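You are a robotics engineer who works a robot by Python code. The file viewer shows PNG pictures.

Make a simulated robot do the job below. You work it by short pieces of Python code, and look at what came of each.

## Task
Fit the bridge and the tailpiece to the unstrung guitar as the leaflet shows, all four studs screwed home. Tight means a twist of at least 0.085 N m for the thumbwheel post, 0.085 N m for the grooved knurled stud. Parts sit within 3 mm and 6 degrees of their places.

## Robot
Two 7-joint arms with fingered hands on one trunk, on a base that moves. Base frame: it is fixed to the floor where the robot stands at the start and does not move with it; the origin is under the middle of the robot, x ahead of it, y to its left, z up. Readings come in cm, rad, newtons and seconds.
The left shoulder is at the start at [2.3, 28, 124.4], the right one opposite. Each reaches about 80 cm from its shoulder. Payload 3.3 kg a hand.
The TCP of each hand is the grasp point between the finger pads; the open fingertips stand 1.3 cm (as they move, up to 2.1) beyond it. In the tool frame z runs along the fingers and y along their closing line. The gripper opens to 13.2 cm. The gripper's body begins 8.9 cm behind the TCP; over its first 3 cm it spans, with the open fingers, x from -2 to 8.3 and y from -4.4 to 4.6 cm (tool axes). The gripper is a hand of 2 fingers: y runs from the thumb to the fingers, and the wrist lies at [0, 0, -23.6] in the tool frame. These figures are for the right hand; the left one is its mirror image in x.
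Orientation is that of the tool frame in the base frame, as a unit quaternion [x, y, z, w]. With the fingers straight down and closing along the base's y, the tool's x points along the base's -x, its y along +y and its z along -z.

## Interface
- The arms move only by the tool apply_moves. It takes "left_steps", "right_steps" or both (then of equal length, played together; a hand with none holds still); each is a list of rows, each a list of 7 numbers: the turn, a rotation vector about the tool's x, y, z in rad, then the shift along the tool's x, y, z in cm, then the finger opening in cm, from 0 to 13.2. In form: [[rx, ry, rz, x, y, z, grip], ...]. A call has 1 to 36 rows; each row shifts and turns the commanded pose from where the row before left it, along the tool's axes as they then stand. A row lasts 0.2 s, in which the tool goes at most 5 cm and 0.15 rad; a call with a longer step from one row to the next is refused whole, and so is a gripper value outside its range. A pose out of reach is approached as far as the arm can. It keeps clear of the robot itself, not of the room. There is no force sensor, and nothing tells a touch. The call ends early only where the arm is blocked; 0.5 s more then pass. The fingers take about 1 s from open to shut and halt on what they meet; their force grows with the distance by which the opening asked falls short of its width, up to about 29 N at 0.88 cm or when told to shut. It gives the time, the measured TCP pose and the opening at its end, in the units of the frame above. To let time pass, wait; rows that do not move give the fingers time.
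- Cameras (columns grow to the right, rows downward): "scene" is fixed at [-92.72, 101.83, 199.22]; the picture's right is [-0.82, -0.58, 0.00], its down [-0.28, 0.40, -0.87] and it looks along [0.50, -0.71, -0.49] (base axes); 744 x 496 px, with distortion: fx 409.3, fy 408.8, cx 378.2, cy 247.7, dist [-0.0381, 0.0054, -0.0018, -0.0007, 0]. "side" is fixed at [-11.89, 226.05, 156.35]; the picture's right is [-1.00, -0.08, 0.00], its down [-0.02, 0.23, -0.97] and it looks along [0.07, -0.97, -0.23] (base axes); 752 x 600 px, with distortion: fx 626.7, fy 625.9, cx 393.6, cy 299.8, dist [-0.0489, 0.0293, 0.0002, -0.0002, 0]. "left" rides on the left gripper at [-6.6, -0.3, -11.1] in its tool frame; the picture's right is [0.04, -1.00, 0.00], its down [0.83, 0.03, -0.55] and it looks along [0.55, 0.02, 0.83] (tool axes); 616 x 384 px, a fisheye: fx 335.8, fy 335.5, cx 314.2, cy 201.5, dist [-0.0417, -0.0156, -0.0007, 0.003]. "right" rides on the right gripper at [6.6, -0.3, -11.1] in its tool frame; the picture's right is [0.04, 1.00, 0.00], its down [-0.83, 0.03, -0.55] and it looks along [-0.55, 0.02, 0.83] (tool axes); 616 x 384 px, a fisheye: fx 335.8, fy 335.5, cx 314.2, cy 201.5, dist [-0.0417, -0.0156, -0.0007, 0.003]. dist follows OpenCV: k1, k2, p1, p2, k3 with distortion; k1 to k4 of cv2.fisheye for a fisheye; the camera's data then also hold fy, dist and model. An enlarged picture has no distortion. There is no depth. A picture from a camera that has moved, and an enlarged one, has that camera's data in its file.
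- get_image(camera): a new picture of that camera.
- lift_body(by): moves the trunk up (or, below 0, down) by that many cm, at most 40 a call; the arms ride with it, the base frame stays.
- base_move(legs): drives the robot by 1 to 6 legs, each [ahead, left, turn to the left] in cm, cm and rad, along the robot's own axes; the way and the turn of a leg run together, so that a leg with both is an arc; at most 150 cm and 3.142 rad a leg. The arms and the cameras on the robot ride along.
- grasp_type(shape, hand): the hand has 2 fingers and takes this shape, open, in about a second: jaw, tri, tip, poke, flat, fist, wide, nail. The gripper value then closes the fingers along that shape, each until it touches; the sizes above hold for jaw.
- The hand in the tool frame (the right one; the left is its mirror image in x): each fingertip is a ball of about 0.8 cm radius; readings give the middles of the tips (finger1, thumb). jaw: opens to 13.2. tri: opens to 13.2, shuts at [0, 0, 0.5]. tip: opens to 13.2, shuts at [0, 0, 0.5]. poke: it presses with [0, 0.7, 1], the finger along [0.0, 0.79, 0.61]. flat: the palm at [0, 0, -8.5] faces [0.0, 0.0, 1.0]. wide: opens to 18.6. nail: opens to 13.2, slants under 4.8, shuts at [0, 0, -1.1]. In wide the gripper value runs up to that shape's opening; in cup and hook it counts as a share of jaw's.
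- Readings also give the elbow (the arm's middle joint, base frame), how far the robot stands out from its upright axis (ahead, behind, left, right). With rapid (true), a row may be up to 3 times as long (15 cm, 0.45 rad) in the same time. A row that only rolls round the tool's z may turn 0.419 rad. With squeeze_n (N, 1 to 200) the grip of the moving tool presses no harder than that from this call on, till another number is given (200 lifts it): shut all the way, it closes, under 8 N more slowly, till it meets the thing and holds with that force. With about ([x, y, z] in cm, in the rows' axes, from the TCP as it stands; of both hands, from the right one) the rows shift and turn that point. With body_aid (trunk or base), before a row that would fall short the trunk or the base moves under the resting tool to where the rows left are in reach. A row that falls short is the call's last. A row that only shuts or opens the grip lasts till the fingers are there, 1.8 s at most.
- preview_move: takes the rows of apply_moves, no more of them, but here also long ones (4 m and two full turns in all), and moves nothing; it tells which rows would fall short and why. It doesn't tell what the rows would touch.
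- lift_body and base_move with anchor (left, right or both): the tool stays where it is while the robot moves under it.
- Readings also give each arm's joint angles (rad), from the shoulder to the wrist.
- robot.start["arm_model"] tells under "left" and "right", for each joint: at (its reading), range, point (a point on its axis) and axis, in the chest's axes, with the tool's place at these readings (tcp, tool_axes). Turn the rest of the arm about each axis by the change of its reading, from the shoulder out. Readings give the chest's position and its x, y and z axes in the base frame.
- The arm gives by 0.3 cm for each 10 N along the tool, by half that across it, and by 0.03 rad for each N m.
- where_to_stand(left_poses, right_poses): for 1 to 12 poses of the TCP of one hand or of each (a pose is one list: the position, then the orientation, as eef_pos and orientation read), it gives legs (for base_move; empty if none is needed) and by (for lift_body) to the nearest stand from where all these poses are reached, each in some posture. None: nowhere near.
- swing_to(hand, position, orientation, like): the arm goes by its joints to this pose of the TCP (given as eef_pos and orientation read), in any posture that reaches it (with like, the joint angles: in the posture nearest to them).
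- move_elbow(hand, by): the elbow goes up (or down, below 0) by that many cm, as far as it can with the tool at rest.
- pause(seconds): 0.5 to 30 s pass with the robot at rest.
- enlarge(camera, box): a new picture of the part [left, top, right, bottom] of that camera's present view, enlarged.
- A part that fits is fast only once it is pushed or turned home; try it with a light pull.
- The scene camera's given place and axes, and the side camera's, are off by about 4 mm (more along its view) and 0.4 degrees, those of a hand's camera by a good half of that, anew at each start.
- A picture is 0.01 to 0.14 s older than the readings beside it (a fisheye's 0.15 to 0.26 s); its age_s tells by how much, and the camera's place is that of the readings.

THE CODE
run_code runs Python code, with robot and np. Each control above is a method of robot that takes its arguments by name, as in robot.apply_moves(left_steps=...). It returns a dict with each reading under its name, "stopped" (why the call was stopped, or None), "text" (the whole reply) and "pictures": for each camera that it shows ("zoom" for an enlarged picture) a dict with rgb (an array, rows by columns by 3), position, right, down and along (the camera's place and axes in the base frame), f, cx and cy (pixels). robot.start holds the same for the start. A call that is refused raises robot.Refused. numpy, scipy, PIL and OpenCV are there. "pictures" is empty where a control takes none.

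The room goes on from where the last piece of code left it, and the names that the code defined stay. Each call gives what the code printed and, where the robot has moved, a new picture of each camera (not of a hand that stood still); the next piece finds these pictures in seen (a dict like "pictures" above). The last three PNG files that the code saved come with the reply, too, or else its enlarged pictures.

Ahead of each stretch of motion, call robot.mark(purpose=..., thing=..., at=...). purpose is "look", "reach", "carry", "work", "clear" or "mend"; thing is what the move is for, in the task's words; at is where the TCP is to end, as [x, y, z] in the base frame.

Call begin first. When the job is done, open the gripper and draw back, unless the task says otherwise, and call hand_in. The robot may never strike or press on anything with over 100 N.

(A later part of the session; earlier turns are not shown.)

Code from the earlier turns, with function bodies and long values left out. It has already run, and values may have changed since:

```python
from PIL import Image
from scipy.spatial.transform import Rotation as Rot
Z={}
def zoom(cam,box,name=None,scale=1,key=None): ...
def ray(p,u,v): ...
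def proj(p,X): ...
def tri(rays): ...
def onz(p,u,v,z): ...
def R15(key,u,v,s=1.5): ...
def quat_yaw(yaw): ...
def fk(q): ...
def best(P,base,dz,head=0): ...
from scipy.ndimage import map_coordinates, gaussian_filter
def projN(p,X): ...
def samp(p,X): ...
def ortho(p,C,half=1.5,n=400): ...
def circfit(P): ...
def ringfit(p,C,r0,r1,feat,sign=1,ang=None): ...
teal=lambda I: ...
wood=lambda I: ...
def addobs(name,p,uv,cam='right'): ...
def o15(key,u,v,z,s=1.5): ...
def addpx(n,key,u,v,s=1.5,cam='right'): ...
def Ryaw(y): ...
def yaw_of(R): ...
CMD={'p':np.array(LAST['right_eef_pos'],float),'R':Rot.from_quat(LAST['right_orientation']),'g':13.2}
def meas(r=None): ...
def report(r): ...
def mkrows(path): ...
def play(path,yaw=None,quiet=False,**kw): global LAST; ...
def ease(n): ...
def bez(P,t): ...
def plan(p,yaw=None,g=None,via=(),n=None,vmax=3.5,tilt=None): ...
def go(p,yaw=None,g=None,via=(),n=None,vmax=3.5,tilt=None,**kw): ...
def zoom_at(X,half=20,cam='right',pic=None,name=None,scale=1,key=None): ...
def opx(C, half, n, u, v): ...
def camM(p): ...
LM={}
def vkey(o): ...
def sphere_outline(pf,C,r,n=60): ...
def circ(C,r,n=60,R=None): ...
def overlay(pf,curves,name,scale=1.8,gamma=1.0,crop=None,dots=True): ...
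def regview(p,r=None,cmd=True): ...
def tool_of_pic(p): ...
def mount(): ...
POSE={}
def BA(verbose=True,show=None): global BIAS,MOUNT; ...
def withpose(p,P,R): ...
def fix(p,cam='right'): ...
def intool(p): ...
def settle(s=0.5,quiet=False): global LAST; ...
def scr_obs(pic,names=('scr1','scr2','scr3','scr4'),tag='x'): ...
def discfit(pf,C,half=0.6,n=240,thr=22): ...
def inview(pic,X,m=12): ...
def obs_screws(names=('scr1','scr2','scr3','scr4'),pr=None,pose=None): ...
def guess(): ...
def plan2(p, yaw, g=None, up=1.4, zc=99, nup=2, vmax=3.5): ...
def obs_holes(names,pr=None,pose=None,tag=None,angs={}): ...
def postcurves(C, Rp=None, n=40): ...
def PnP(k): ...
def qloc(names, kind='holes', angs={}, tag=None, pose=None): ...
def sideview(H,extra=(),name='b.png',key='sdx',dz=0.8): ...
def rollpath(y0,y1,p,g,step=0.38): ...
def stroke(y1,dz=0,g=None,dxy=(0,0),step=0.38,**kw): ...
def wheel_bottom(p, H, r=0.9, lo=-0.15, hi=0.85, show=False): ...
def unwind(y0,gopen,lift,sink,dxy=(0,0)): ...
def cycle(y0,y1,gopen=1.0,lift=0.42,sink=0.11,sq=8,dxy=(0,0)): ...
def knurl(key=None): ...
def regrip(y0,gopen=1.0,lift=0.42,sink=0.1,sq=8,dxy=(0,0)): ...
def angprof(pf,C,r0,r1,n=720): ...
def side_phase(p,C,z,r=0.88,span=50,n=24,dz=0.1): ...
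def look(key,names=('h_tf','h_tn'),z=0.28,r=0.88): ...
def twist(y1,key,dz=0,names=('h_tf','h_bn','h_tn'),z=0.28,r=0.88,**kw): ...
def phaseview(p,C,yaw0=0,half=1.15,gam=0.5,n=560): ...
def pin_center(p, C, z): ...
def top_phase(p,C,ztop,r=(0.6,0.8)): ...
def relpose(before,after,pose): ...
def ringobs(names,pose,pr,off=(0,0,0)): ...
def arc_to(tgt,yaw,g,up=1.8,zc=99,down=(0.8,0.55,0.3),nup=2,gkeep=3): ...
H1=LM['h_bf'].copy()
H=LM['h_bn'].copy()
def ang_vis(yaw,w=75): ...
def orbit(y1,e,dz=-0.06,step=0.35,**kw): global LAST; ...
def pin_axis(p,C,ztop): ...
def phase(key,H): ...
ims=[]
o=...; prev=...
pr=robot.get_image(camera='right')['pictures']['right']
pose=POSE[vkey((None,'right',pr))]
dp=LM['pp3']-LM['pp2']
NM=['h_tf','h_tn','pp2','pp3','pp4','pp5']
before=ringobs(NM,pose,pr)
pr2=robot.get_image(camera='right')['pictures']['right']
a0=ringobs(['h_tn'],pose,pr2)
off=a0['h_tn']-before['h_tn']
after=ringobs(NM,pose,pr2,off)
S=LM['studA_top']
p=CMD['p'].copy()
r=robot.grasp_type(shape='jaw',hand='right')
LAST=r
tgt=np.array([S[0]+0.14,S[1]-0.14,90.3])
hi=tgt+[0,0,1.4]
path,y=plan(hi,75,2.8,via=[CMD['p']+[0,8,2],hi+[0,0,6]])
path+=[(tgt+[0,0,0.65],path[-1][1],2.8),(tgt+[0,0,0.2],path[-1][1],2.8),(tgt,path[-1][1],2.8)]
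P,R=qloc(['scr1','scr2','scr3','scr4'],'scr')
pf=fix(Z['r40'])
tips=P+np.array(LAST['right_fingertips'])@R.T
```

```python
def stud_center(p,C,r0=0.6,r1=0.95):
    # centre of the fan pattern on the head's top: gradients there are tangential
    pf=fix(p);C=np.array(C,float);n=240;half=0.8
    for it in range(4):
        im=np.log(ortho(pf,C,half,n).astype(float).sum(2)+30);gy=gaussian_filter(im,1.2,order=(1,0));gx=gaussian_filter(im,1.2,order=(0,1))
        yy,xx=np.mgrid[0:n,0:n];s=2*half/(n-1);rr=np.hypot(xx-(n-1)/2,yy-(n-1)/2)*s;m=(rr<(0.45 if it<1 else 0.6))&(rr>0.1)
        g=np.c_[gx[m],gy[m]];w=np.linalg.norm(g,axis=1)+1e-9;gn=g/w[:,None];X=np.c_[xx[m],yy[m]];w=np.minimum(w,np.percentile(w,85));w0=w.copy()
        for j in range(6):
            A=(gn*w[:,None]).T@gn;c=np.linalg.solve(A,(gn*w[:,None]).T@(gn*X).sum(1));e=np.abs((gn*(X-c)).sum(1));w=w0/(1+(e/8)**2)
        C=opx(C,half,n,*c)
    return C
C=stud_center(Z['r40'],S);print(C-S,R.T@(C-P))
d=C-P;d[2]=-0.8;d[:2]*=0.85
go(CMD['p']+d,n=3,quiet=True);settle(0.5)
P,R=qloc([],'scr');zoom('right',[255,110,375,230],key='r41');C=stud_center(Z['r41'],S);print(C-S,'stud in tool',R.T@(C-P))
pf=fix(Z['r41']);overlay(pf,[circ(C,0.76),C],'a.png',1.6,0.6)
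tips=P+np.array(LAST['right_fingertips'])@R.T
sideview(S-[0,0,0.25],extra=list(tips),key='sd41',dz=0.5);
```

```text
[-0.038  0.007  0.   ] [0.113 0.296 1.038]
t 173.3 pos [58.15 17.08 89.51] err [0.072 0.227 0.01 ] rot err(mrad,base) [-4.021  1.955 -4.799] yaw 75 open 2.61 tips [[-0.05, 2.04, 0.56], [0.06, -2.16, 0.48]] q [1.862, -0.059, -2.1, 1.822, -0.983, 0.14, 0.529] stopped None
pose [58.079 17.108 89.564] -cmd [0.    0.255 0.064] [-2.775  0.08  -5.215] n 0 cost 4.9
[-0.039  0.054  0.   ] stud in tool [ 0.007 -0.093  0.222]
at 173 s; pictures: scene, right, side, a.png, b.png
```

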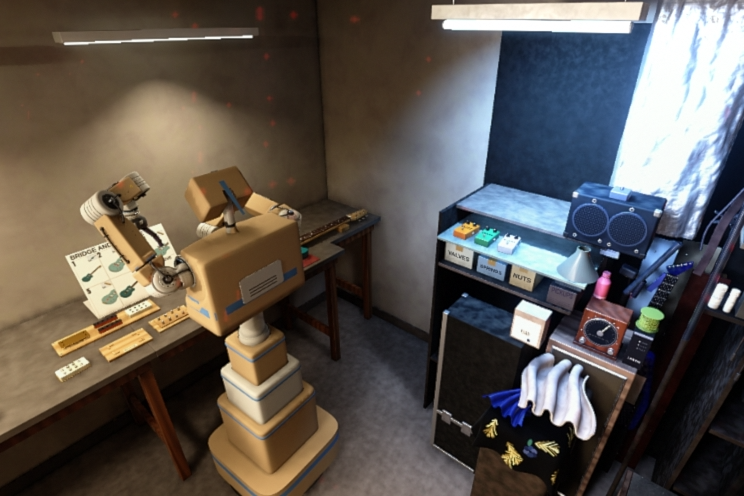

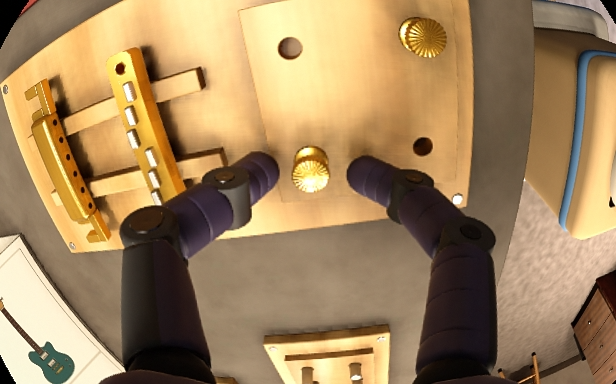

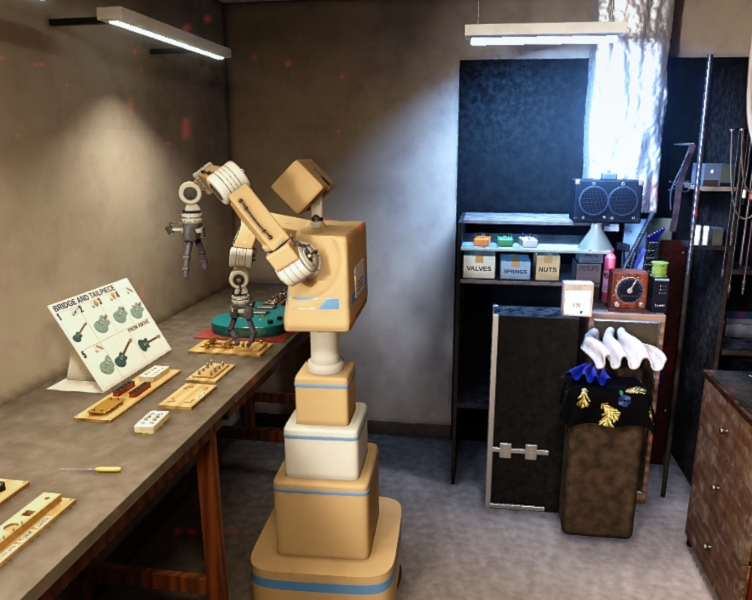

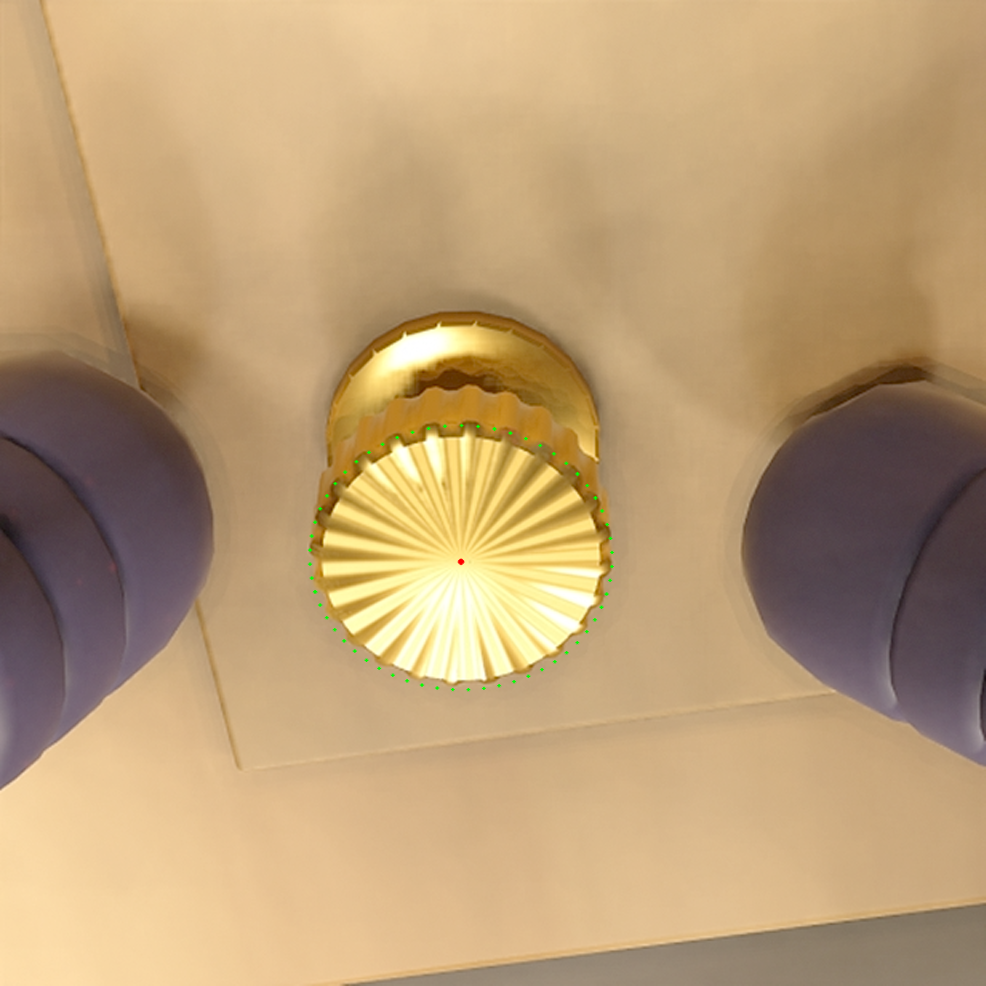

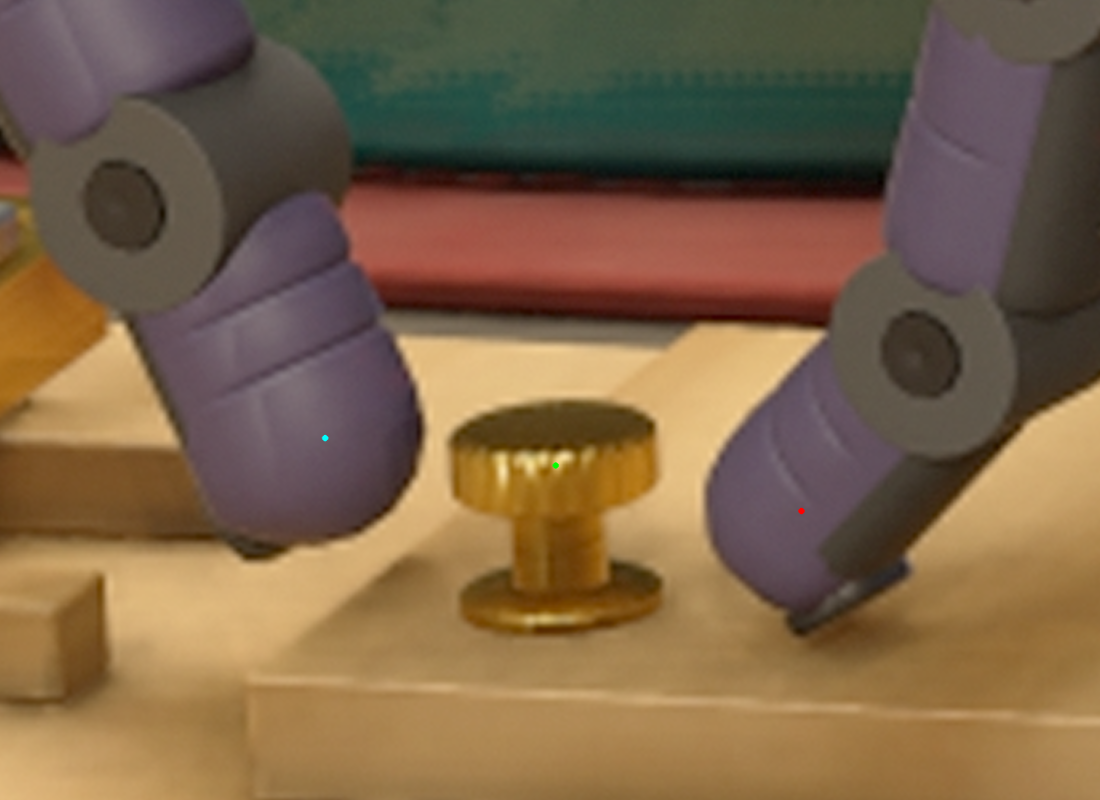

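```python
c=CMD['p']+CMD['R'].apply([0,-0.04,0]);Rr=CMD['R']
play([(c,Rr,2.2),(c,Rr,0.0)],quiet=True,squeeze_n=10);settle(0.5)
zoom('right',[255,110,375,230],key='r42');i1=sideview(S-[0,0,0.25],key='sd42',dz=0.5,name=None)
robot.mark(purpose="carry",thing="grooved knurled stud",at=[67.87,-10.76,93.4])
go(CMD['p']+[0,0,0.6],n=2,quiet=True);settle(0.5)
zoom('right',[255,110,375,230],key='r43');i2=sideview(S-[0,0,0.25],key='sd43',dz=0.5,name=None)
Image.fromarray(np.vstack([i1[200:700],i2[200:700]])).save('b.png')
Image.fromarray((255*(np.hstack([Z['r42']['rgb'],Z['r43']['rgb']])/255)**0.7).astype(np.uint8)).save('a.png')
for k in ['r42','r43']:
    pf=intool(Z[k]);C=stud_center(pf|{'position':pf['position']},[0,0,0.22]) if False else None
```

```text
t 175.3 pos [58.24 17.02 89.63] err [0.123 0.177 0.13 ] rot err(mrad,base) [-4.02   1.955 -7.601] yaw 75 open 1.02 tips [[-0.02, 1.27, 0.47], [-0.04, -1.42, 0.41]] q [1.862, -0.061, -2.101, 1.815, -0.983, 0.143, 0.524] stopped None
t 176.4 pos [58.35 16.99 90.1 ] err [0.233 0.147 0.   ] rot err(mrad,base) [-4.021  1.955 -4.799] yaw 75 open 1.01 tips [[-0.02, 1.27, 0.47], [-0.04, -1.42, 0.41]] q [1.876, -0.054, -2.091, 1.82, -0.99, 0.155, 0.524] stopped None
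at 176 s; pictures: scene, right, side, b.png, a.png
```

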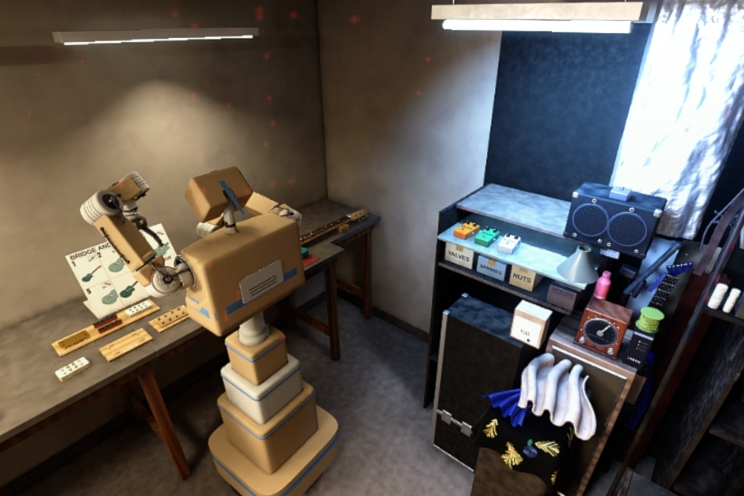

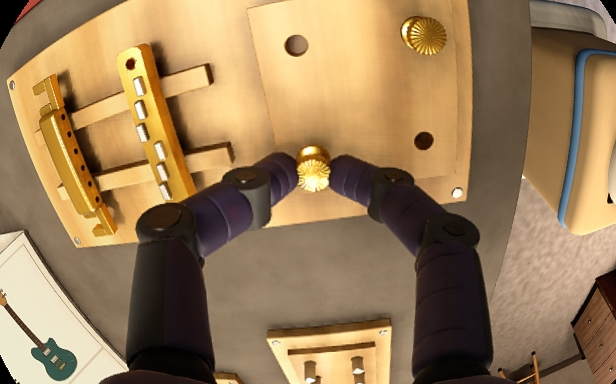

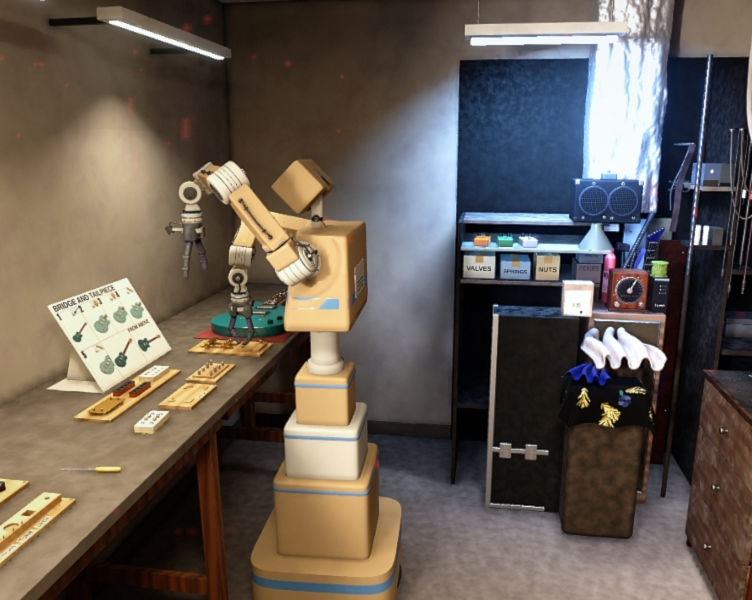

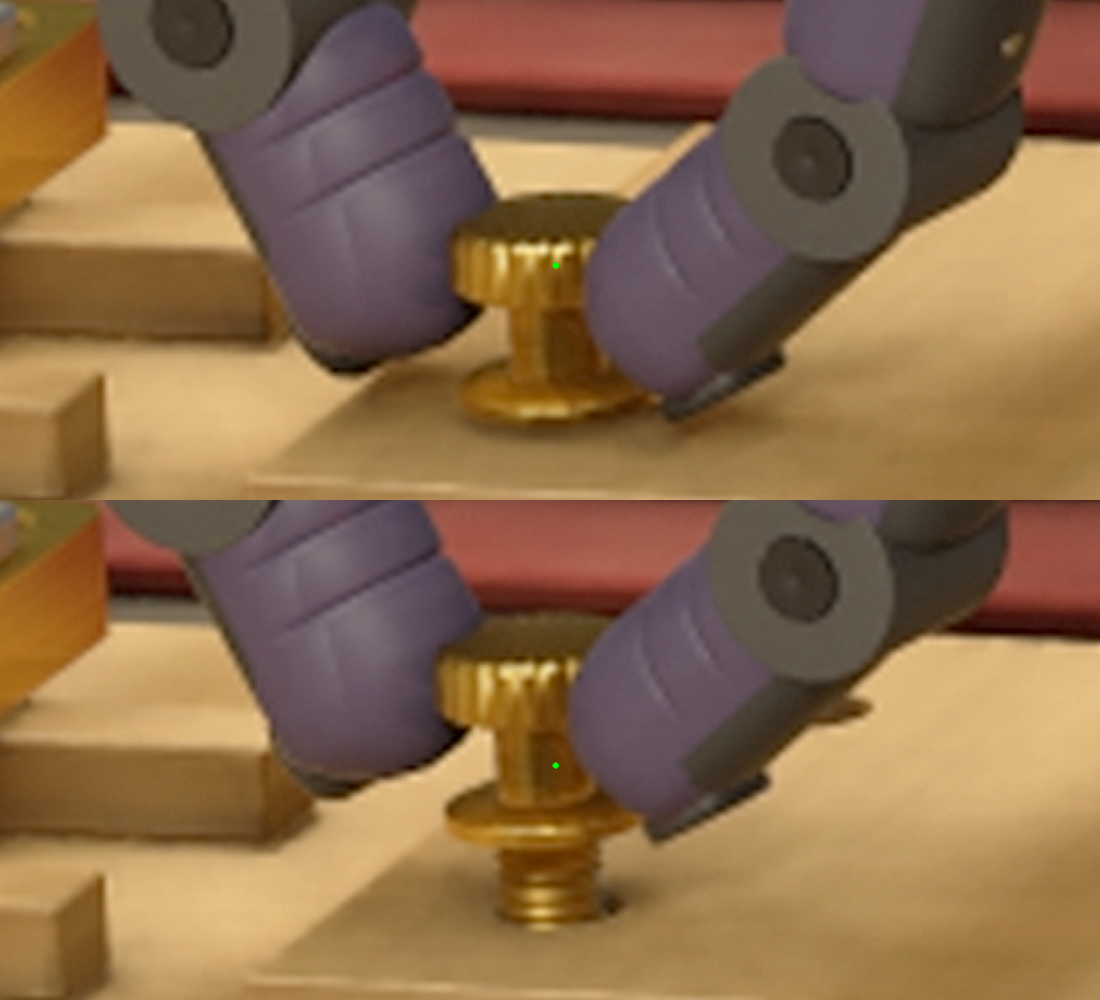

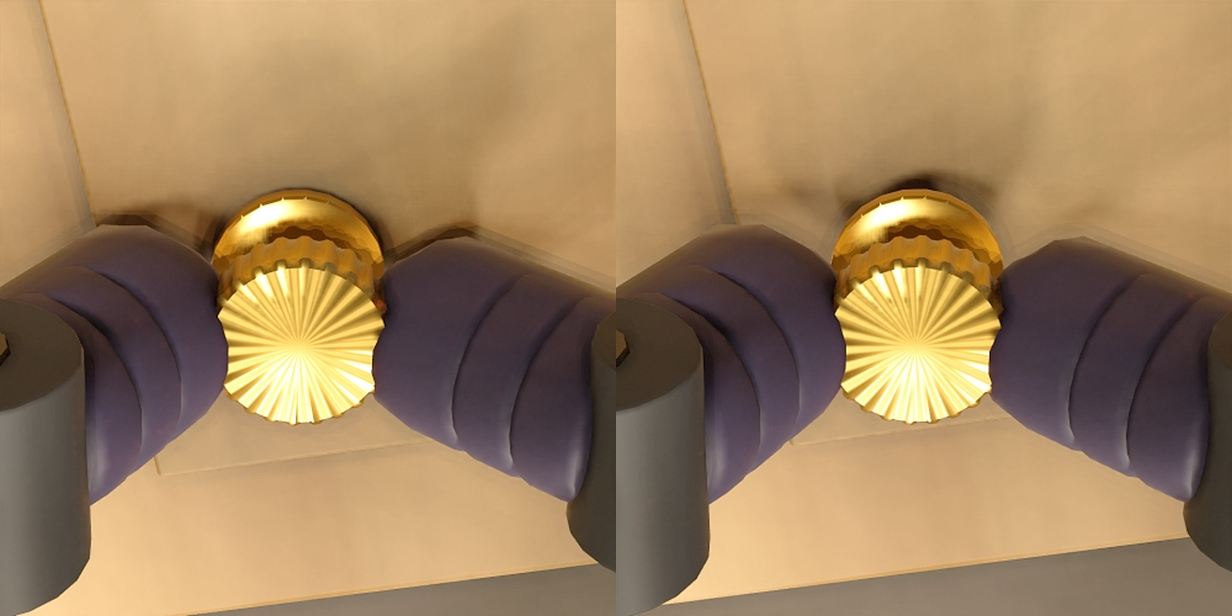

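```python
H=LM['h_tf'].copy();print(H)
tgt=H+[0.12,-0.17,3.0]
path,y=arc_to(tgt,208,0.0,up=1.2,zc=101.5,down=(0.6,0.3),nup=2)
print(len(path),np.array([x[0] for x in path])[::2],robot.preview_move(right_steps=mkrows(path))['text'])
play(path,y,quiet=True);settle(0.6)
P,R=qloc(['h_tf','h_tn']);print('hole in tool',R.T@(H-P))
zoom('right',[255,100,375,220],key='r44')
Ct=stud_center(Z['r44'],P+R@[0,0,0.2]);print('head in tool',R.T@(Ct-P))
def studcurves(T,n=40): return [circ(T,0.75,n),circ(T-[0,0,1.33],0.75,n),circ(T-[0,0,2.27],0.33,12)]
overlay(fix(Z['r44']),studcurves(Ct)+[circ(H,0.6)],'a.png',1.6,0.6)
sideview(H,[Ct,Ct-[0,0,1.37],Ct-[0,0,2.27]],key='sd44',dz=1.4);
```

```text
[ 67.874 -10.755  90.851]
23 [[ 58.117  16.843  90.7  ]
 [ 58.157  16.732  92.391]
 [ 58.548  15.631  94.678]
 [ 59.455  13.082  96.778]
 [ 60.859   9.133  98.378]
 [ 62.598   4.245  99.277]
 [ 64.409  -0.847  99.406]
 [ 66.009  -5.345  98.82 ]
 [ 67.176  -8.627  97.679]
 [ 67.818 -10.43   96.227]
 [ 67.994 -10.925  94.751]
 [ 67.994 -10.925  93.851]] every row is in reach
right fingertips at the last pose, as now bent (base frame): [[68.5, -11.9, 93.5], [67.3, -9.6, 93.6]]
t 182.7 pos [ 68.04 -10.81  93.89] err [0.046 0.115 0.039] rot err(mrad,base) [ 1.456  2.424 -4.069] yaw 208 open 1.01 tips [[-0.02, 1.27, 0.47], [-0.04, -1.42, 0.41]] q [1.983, 0.672, -2.26, 1.649, -1.114, 0.272, -2.709] stopped None
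h_tf [-0.186 -0.018  0.   ] 0.627 0.0415 False
h_tn [-0.154 -0.055  0.   ] 0.626 0.0207 False
pose [ 68.002 -10.795  93.89 ] -cmd [0.009 0.13  0.038] [ 4.094  0.527 -3.965] n 0 cost 2.2
hole in tool [-0.099 -0.084  3.039]
head in tool [ 0.064 -0.003  0.2  ]
at 183 s; pictures: scene, right, side, a.png, b.png
```

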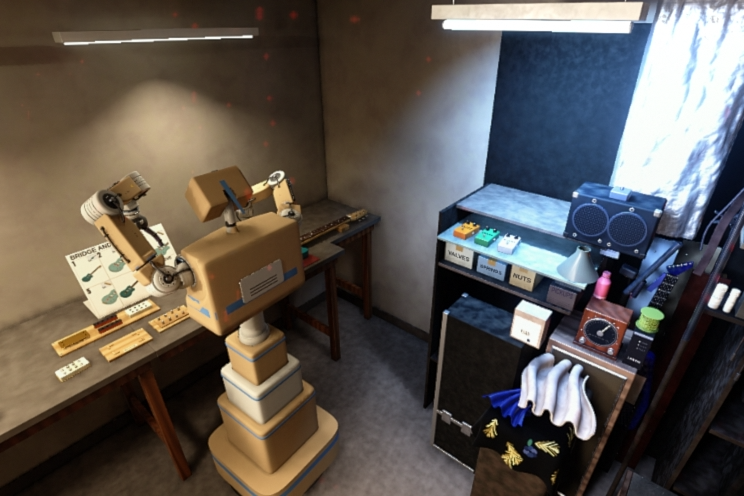

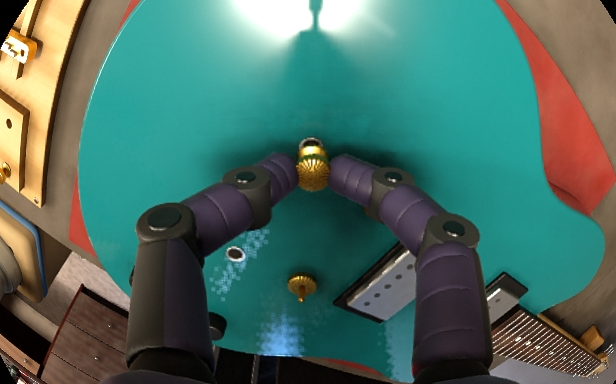

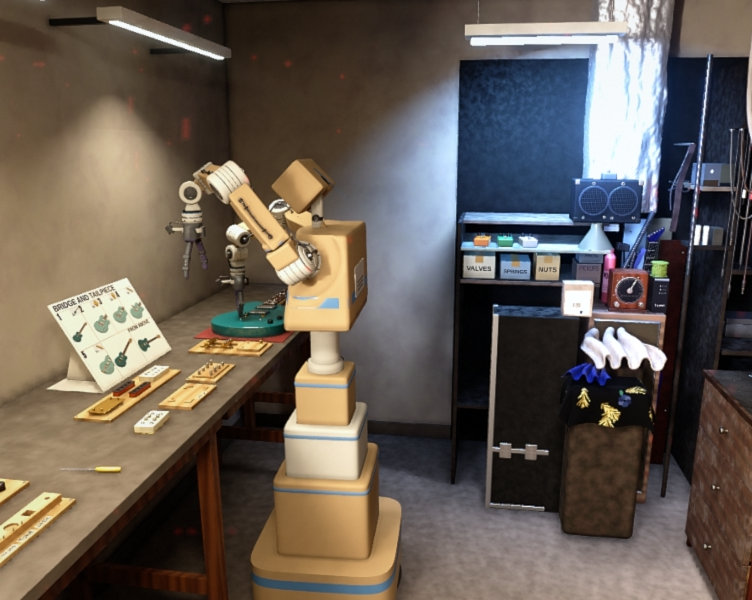

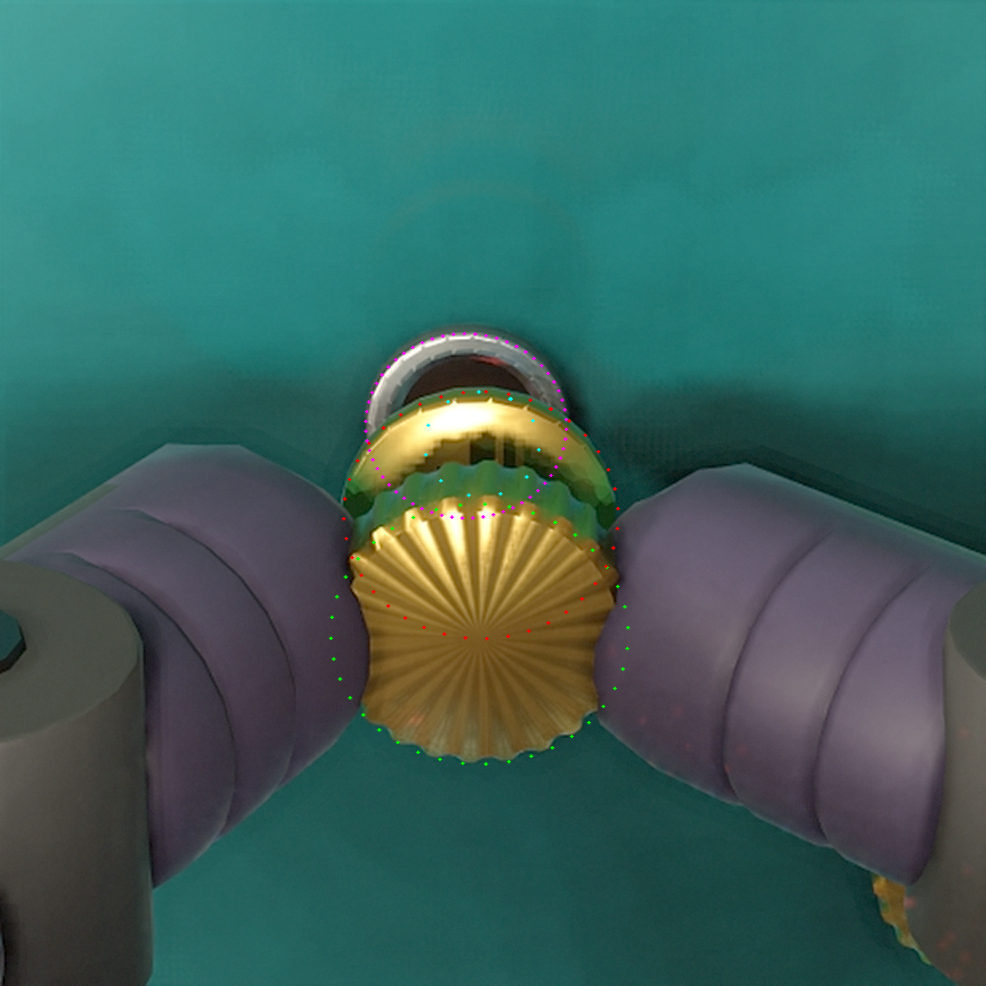

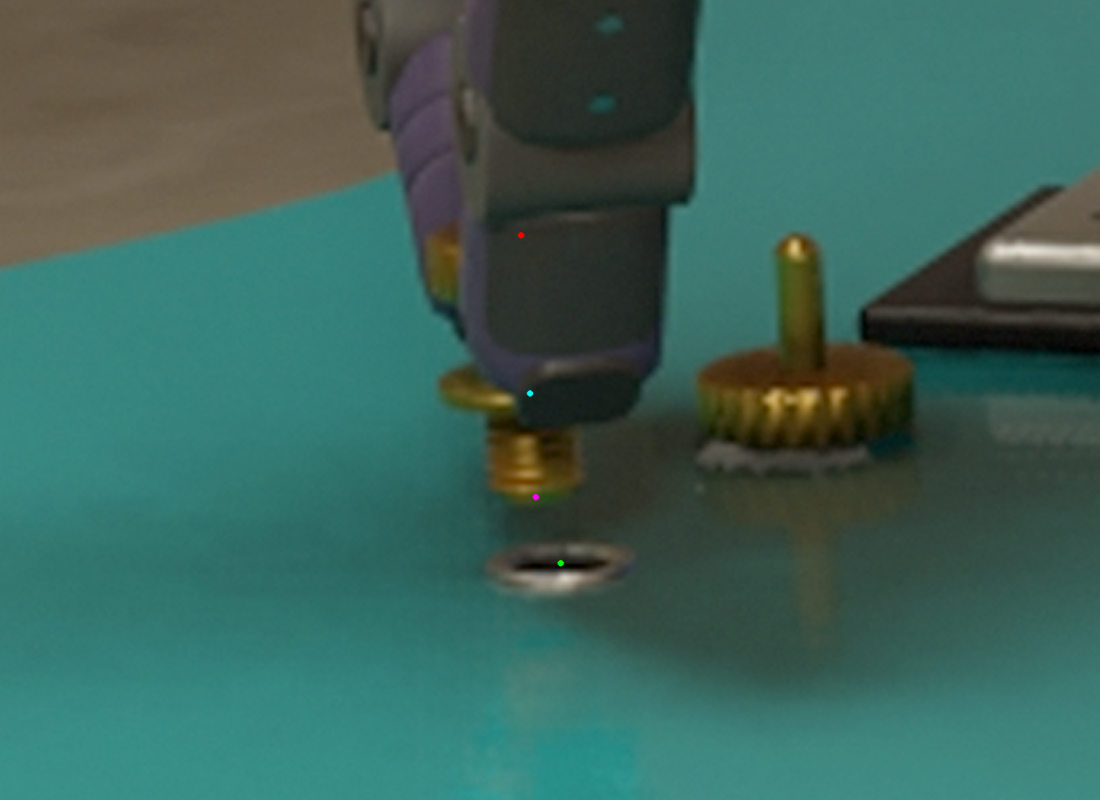

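```python
tipT=np.array([0.07,0.0,2.45])
Rn=(Rot.from_euler('z',6,degrees=True)*Rot.from_matrix(R)).as_matrix()
d=H+[0,0,0.16]-(P+Rn@tipT);print(d)
go(CMD['p']+d,214,n=3,quiet=True);settle(0.5)
def guess(): return np.array(LAST['right_eef_pos'])*0.6+0.4*(CMD['p']+[-0.08,0.16,0.15]),(Rot.from_rotvec([0,0.001,-0.004])*CMD['R']).as_matrix()
P,R=qloc(['h_tn']);print('tip-hole',P+R@tipT-H,'hole in tool',R.T@(H-P))
zoom('right',[255,100,375,220],key='r45')
Ct=stud_center(Z['r45'],P+R@[0.06,0,0.2]);print('head in tool',R.T@(Ct-P))
overlay(fix(Z['r45']),[circ(H,0.6),circ(Ct-[0,0,1.33],0.75)],'a.png',1.6,0.6)
sideview(H,[P+R@tipT],key='sd45',dz=1.4);
```

```text
[-0.184 -0.009 -0.429]
t 184.2 pos [ 67.79 -10.82  93.47] err [-0.019  0.114  0.048] rot err(mrad,base) [-2.496  1.327 -9.349] yaw 214 open 1.02 tips [[0.04, 1.31, 0.38], [0.0, -1.25, 0.43]] q [1.983, 0.672, -2.274, 1.658, -1.1, 0.267, -2.801] stopped None
h_tn [-0.048 -0.     0.   ] 0.604 0.0053 True
pose [ 67.8   -10.844  93.492] -cmd [-0.01  0.09  0.07] [ 0.908  1.619 -8.452] n 1 cost 1.7
tip-hole [-0.02  -0.048  0.191] hole in tool [ 0.113 -0.029  2.641]
head in tool [0.067 0.047 0.2  ]
at 184 s; pictures: scene, right, side, a.png, b.png
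```

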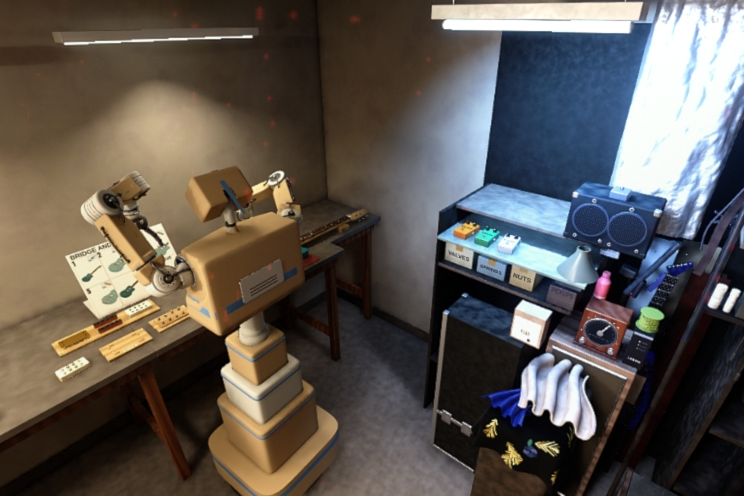

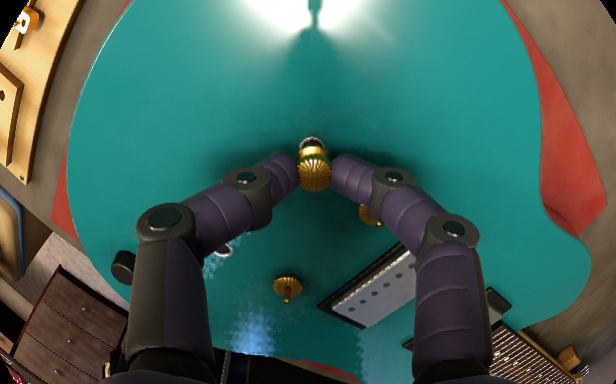

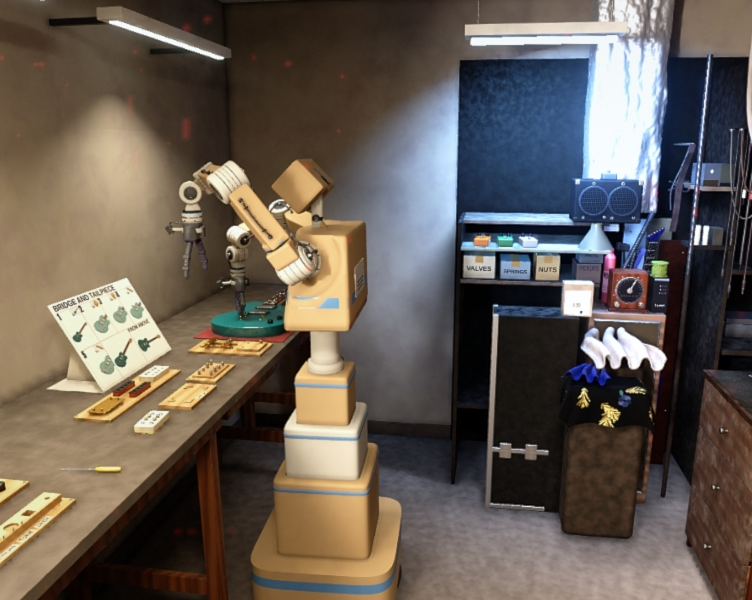

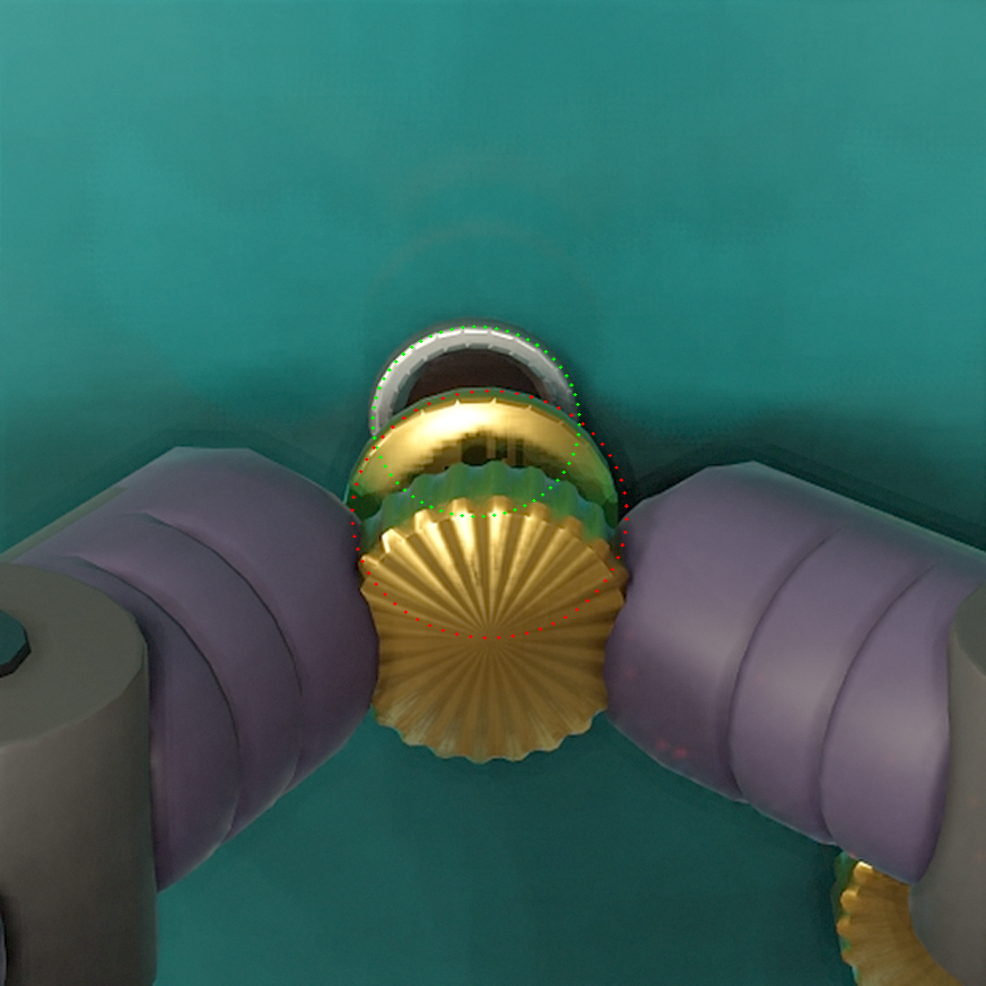

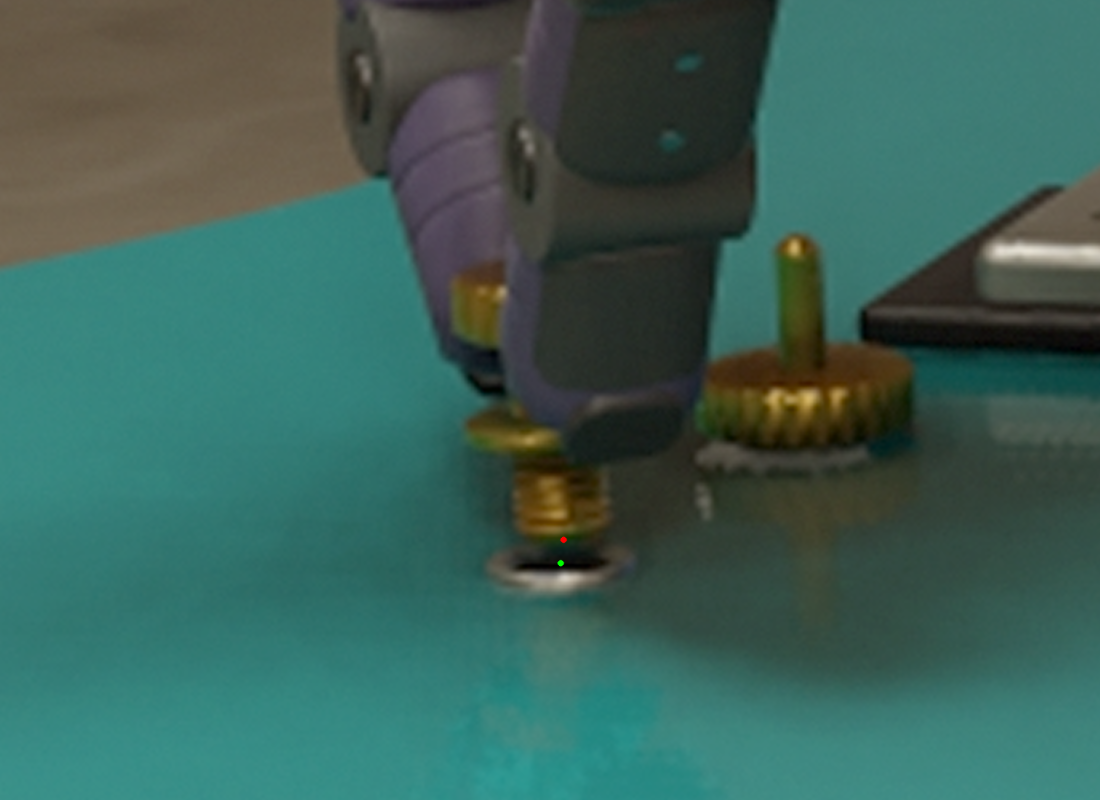

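```python
robot.mark(purpose="work",thing="grooved knurled stud",at=[67.87,-10.76,92.5])
go(CMD['p']+[0.02,0.03,-0.72],n=4,quiet=True);settle(0.5)
def studlook(key,H,names=('h_tn',),ztool=0.2):
    P,R=qloc(list(names));zoom('right',[255,100,375,220],key='r'+key)
    Ct=stud_center(Z['r'+key],P+R@[0.0,0,ztool]);print('head in tool',R.T@(Ct-P),'head-hole',Ct-H,'hole in tool',R.T@(H-P))
    a=overlay(fix(Z['r'+key]),[circ(H,0.6),circ(Ct-[0,0,1.33],0.75)],'a.png',1.6,0.6)
    b=sideview(H,key='sd'+key,dz=1.2)
    return P,R,Ct
P,R,Ct=studlook('46',H);print(wheel_bottom(Z['sd46'],H,r=0.76,lo=0.3,hi=0.8,show=True))
```

```text
t 185.8 pos [ 67.83 -10.94  93.01] err [ 0.001 -0.036  0.308] rot err(mrad,base) [ -1.912  -0.585 -11.265] yaw 214 open 1.03 tips [[0.04, 1.31, 0.38], [0.0, -1.25, 0.43]] q [1.965, 0.67, -2.274, 1.658, -1.087, 0.251, -2.796] stopped None
h_tn [-0.075 -0.173  0.   ] 0.61 0.0031 True
pose [ 67.829 -10.756  92.91 ] -cmd [-0.001  0.148  0.207] [  0.518   1.038 -10.344] n 1 cost 6.9
head in tool [0.035 0.053 0.2  ] head-hole [ 0.013 -0.025  1.859] hole in tool [0.039 0.026 2.059]
[0.565 0.555 0.54  0.54  0.54  0.535 0.72  0.71  0.685 0.71  0.685 0.65 ]
0.6075000000000003
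at 186 s; pictures: scene, right, side, a.png, b.png
```

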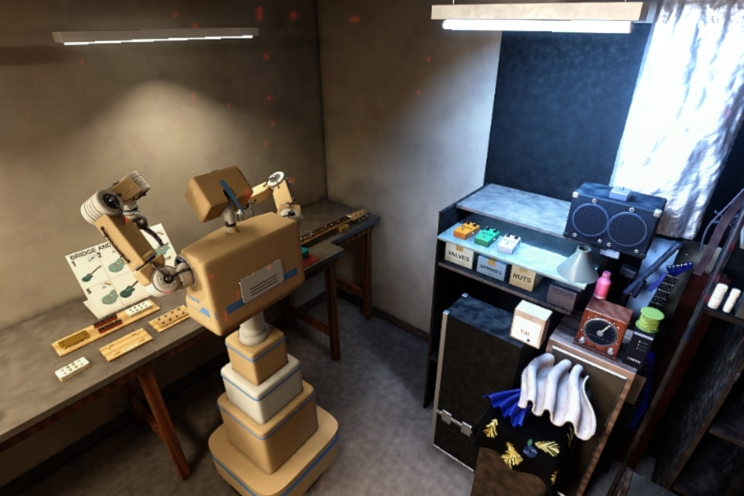

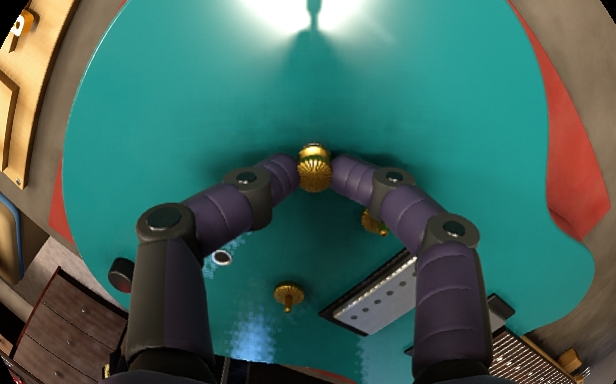

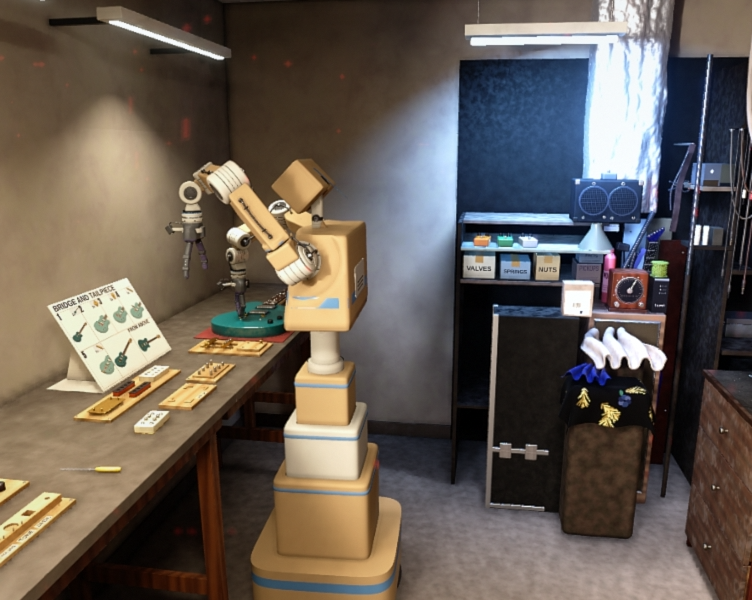

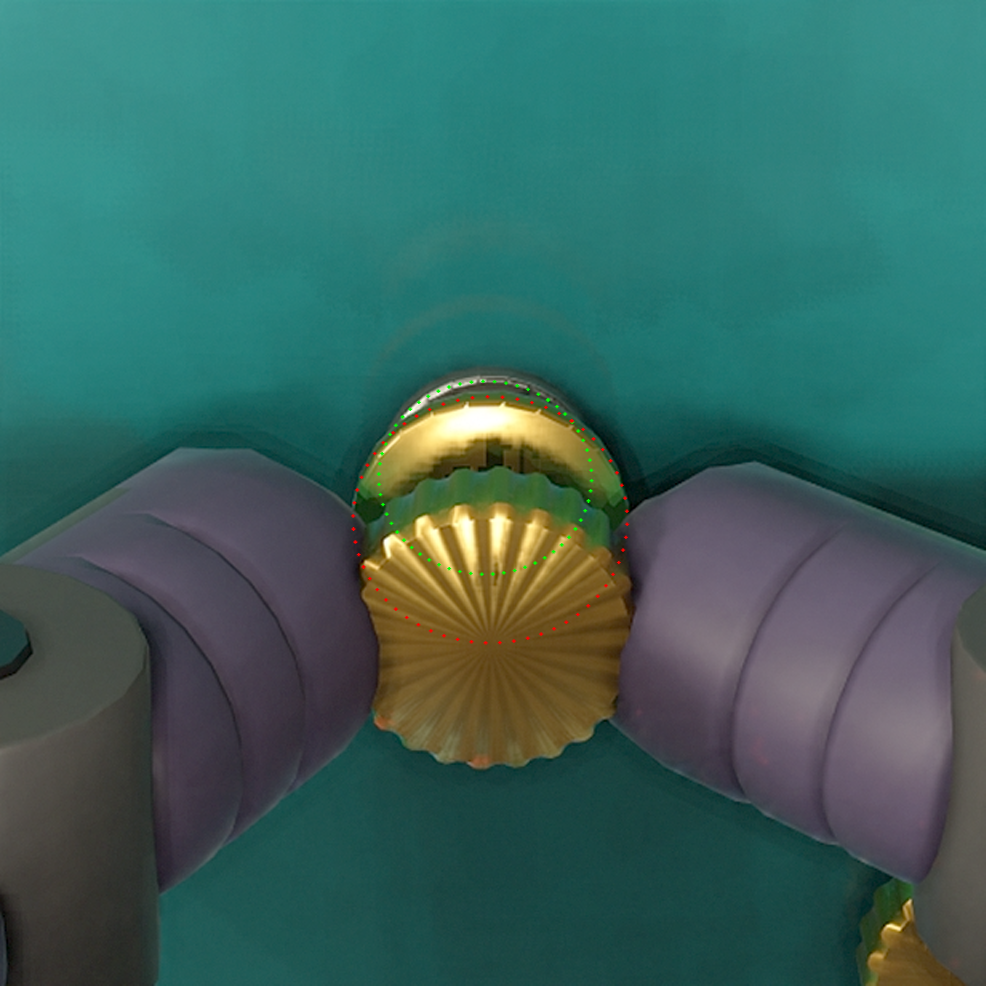

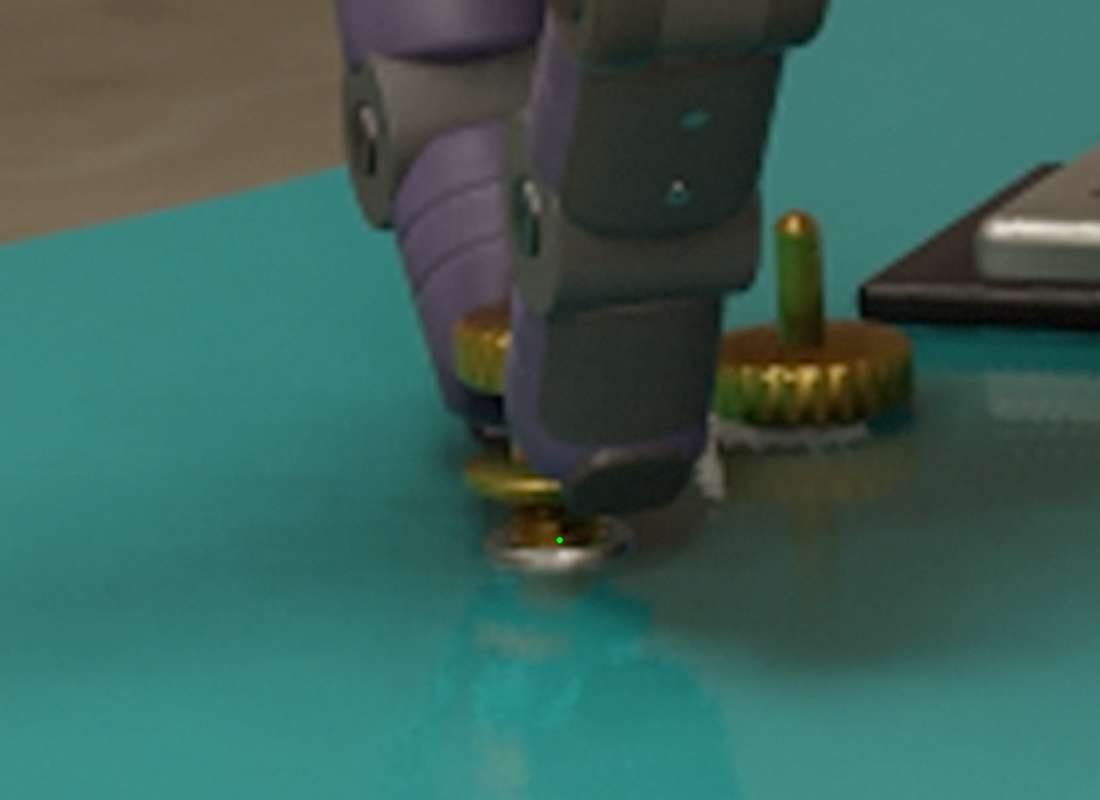

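```python
def flange_h(p,H,lo,hi,r=0.76):
    pf=fix(p,'side');d=H-pf['position'];d[2]=0;d/=np.linalg.norm(d);s=np.array([d[1],-d[0],0]);out=[];zz=np.arange(lo,hi,0.005)
    for a in np.linspace(-0.9,-0.62,8)*r:
        X=H+s*a-d*np.sqrt(r*r-a*a)+zz[:,None]*[0,0,1]
        I=samp(pf,X);F=(I[:,0]+I[:,1]-2*I[:,2])/(I.sum(1)+30);G=gaussian_filter(F,6,order=1,mode='nearest');out.append(zz[G.argmax()])
    print(np.round(out,3));return float(np.median(out))
AXC=CMD['p']+CMD['R'].apply([0.035,0.03,0]);print(AXC-H)
r=orbit(-113,[0.035,0.03],dz=-0.06);settle(0.5)
P,R,Ct=studlook('47',H);print(flange_h(Z['sd47'],H,0.3,0.6))
```

```text
[ 0.001 -0.154  1.851]
t 190.2 pos [ 67.81 -10.91  92.71] err [-0.024  0.02   0.068] rot err(mrad,base) [ 3.335  2.207 -7.231] yaw -113 open 1.08 tips [[0.04, 1.31, 0.38], [0.0, -1.25, 0.43]] q [1.791, 0.74, -1.967, 1.604, -1.309, 0.143, 2.815] stopped None
h_tn [ 0.094 -0.017  0.   ] 0.606 0.0298 False
pose [ 67.83  -10.842  92.758] -cmd [-0.004  0.088  0.116] [ 3.533  3.044 -5.619] n 0 cost 2.5
head in tool [0.03  0.056 0.2  ] head-hole [ 0.019 -0.08   1.707] hole in tool [0.093 0.014 1.907]
[0.43  0.425 0.41  0.405 0.4   0.415 0.425 0.425]
0.4200000000000001
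at 190 s; pictures: scene, right, side, a.png, b.png
```

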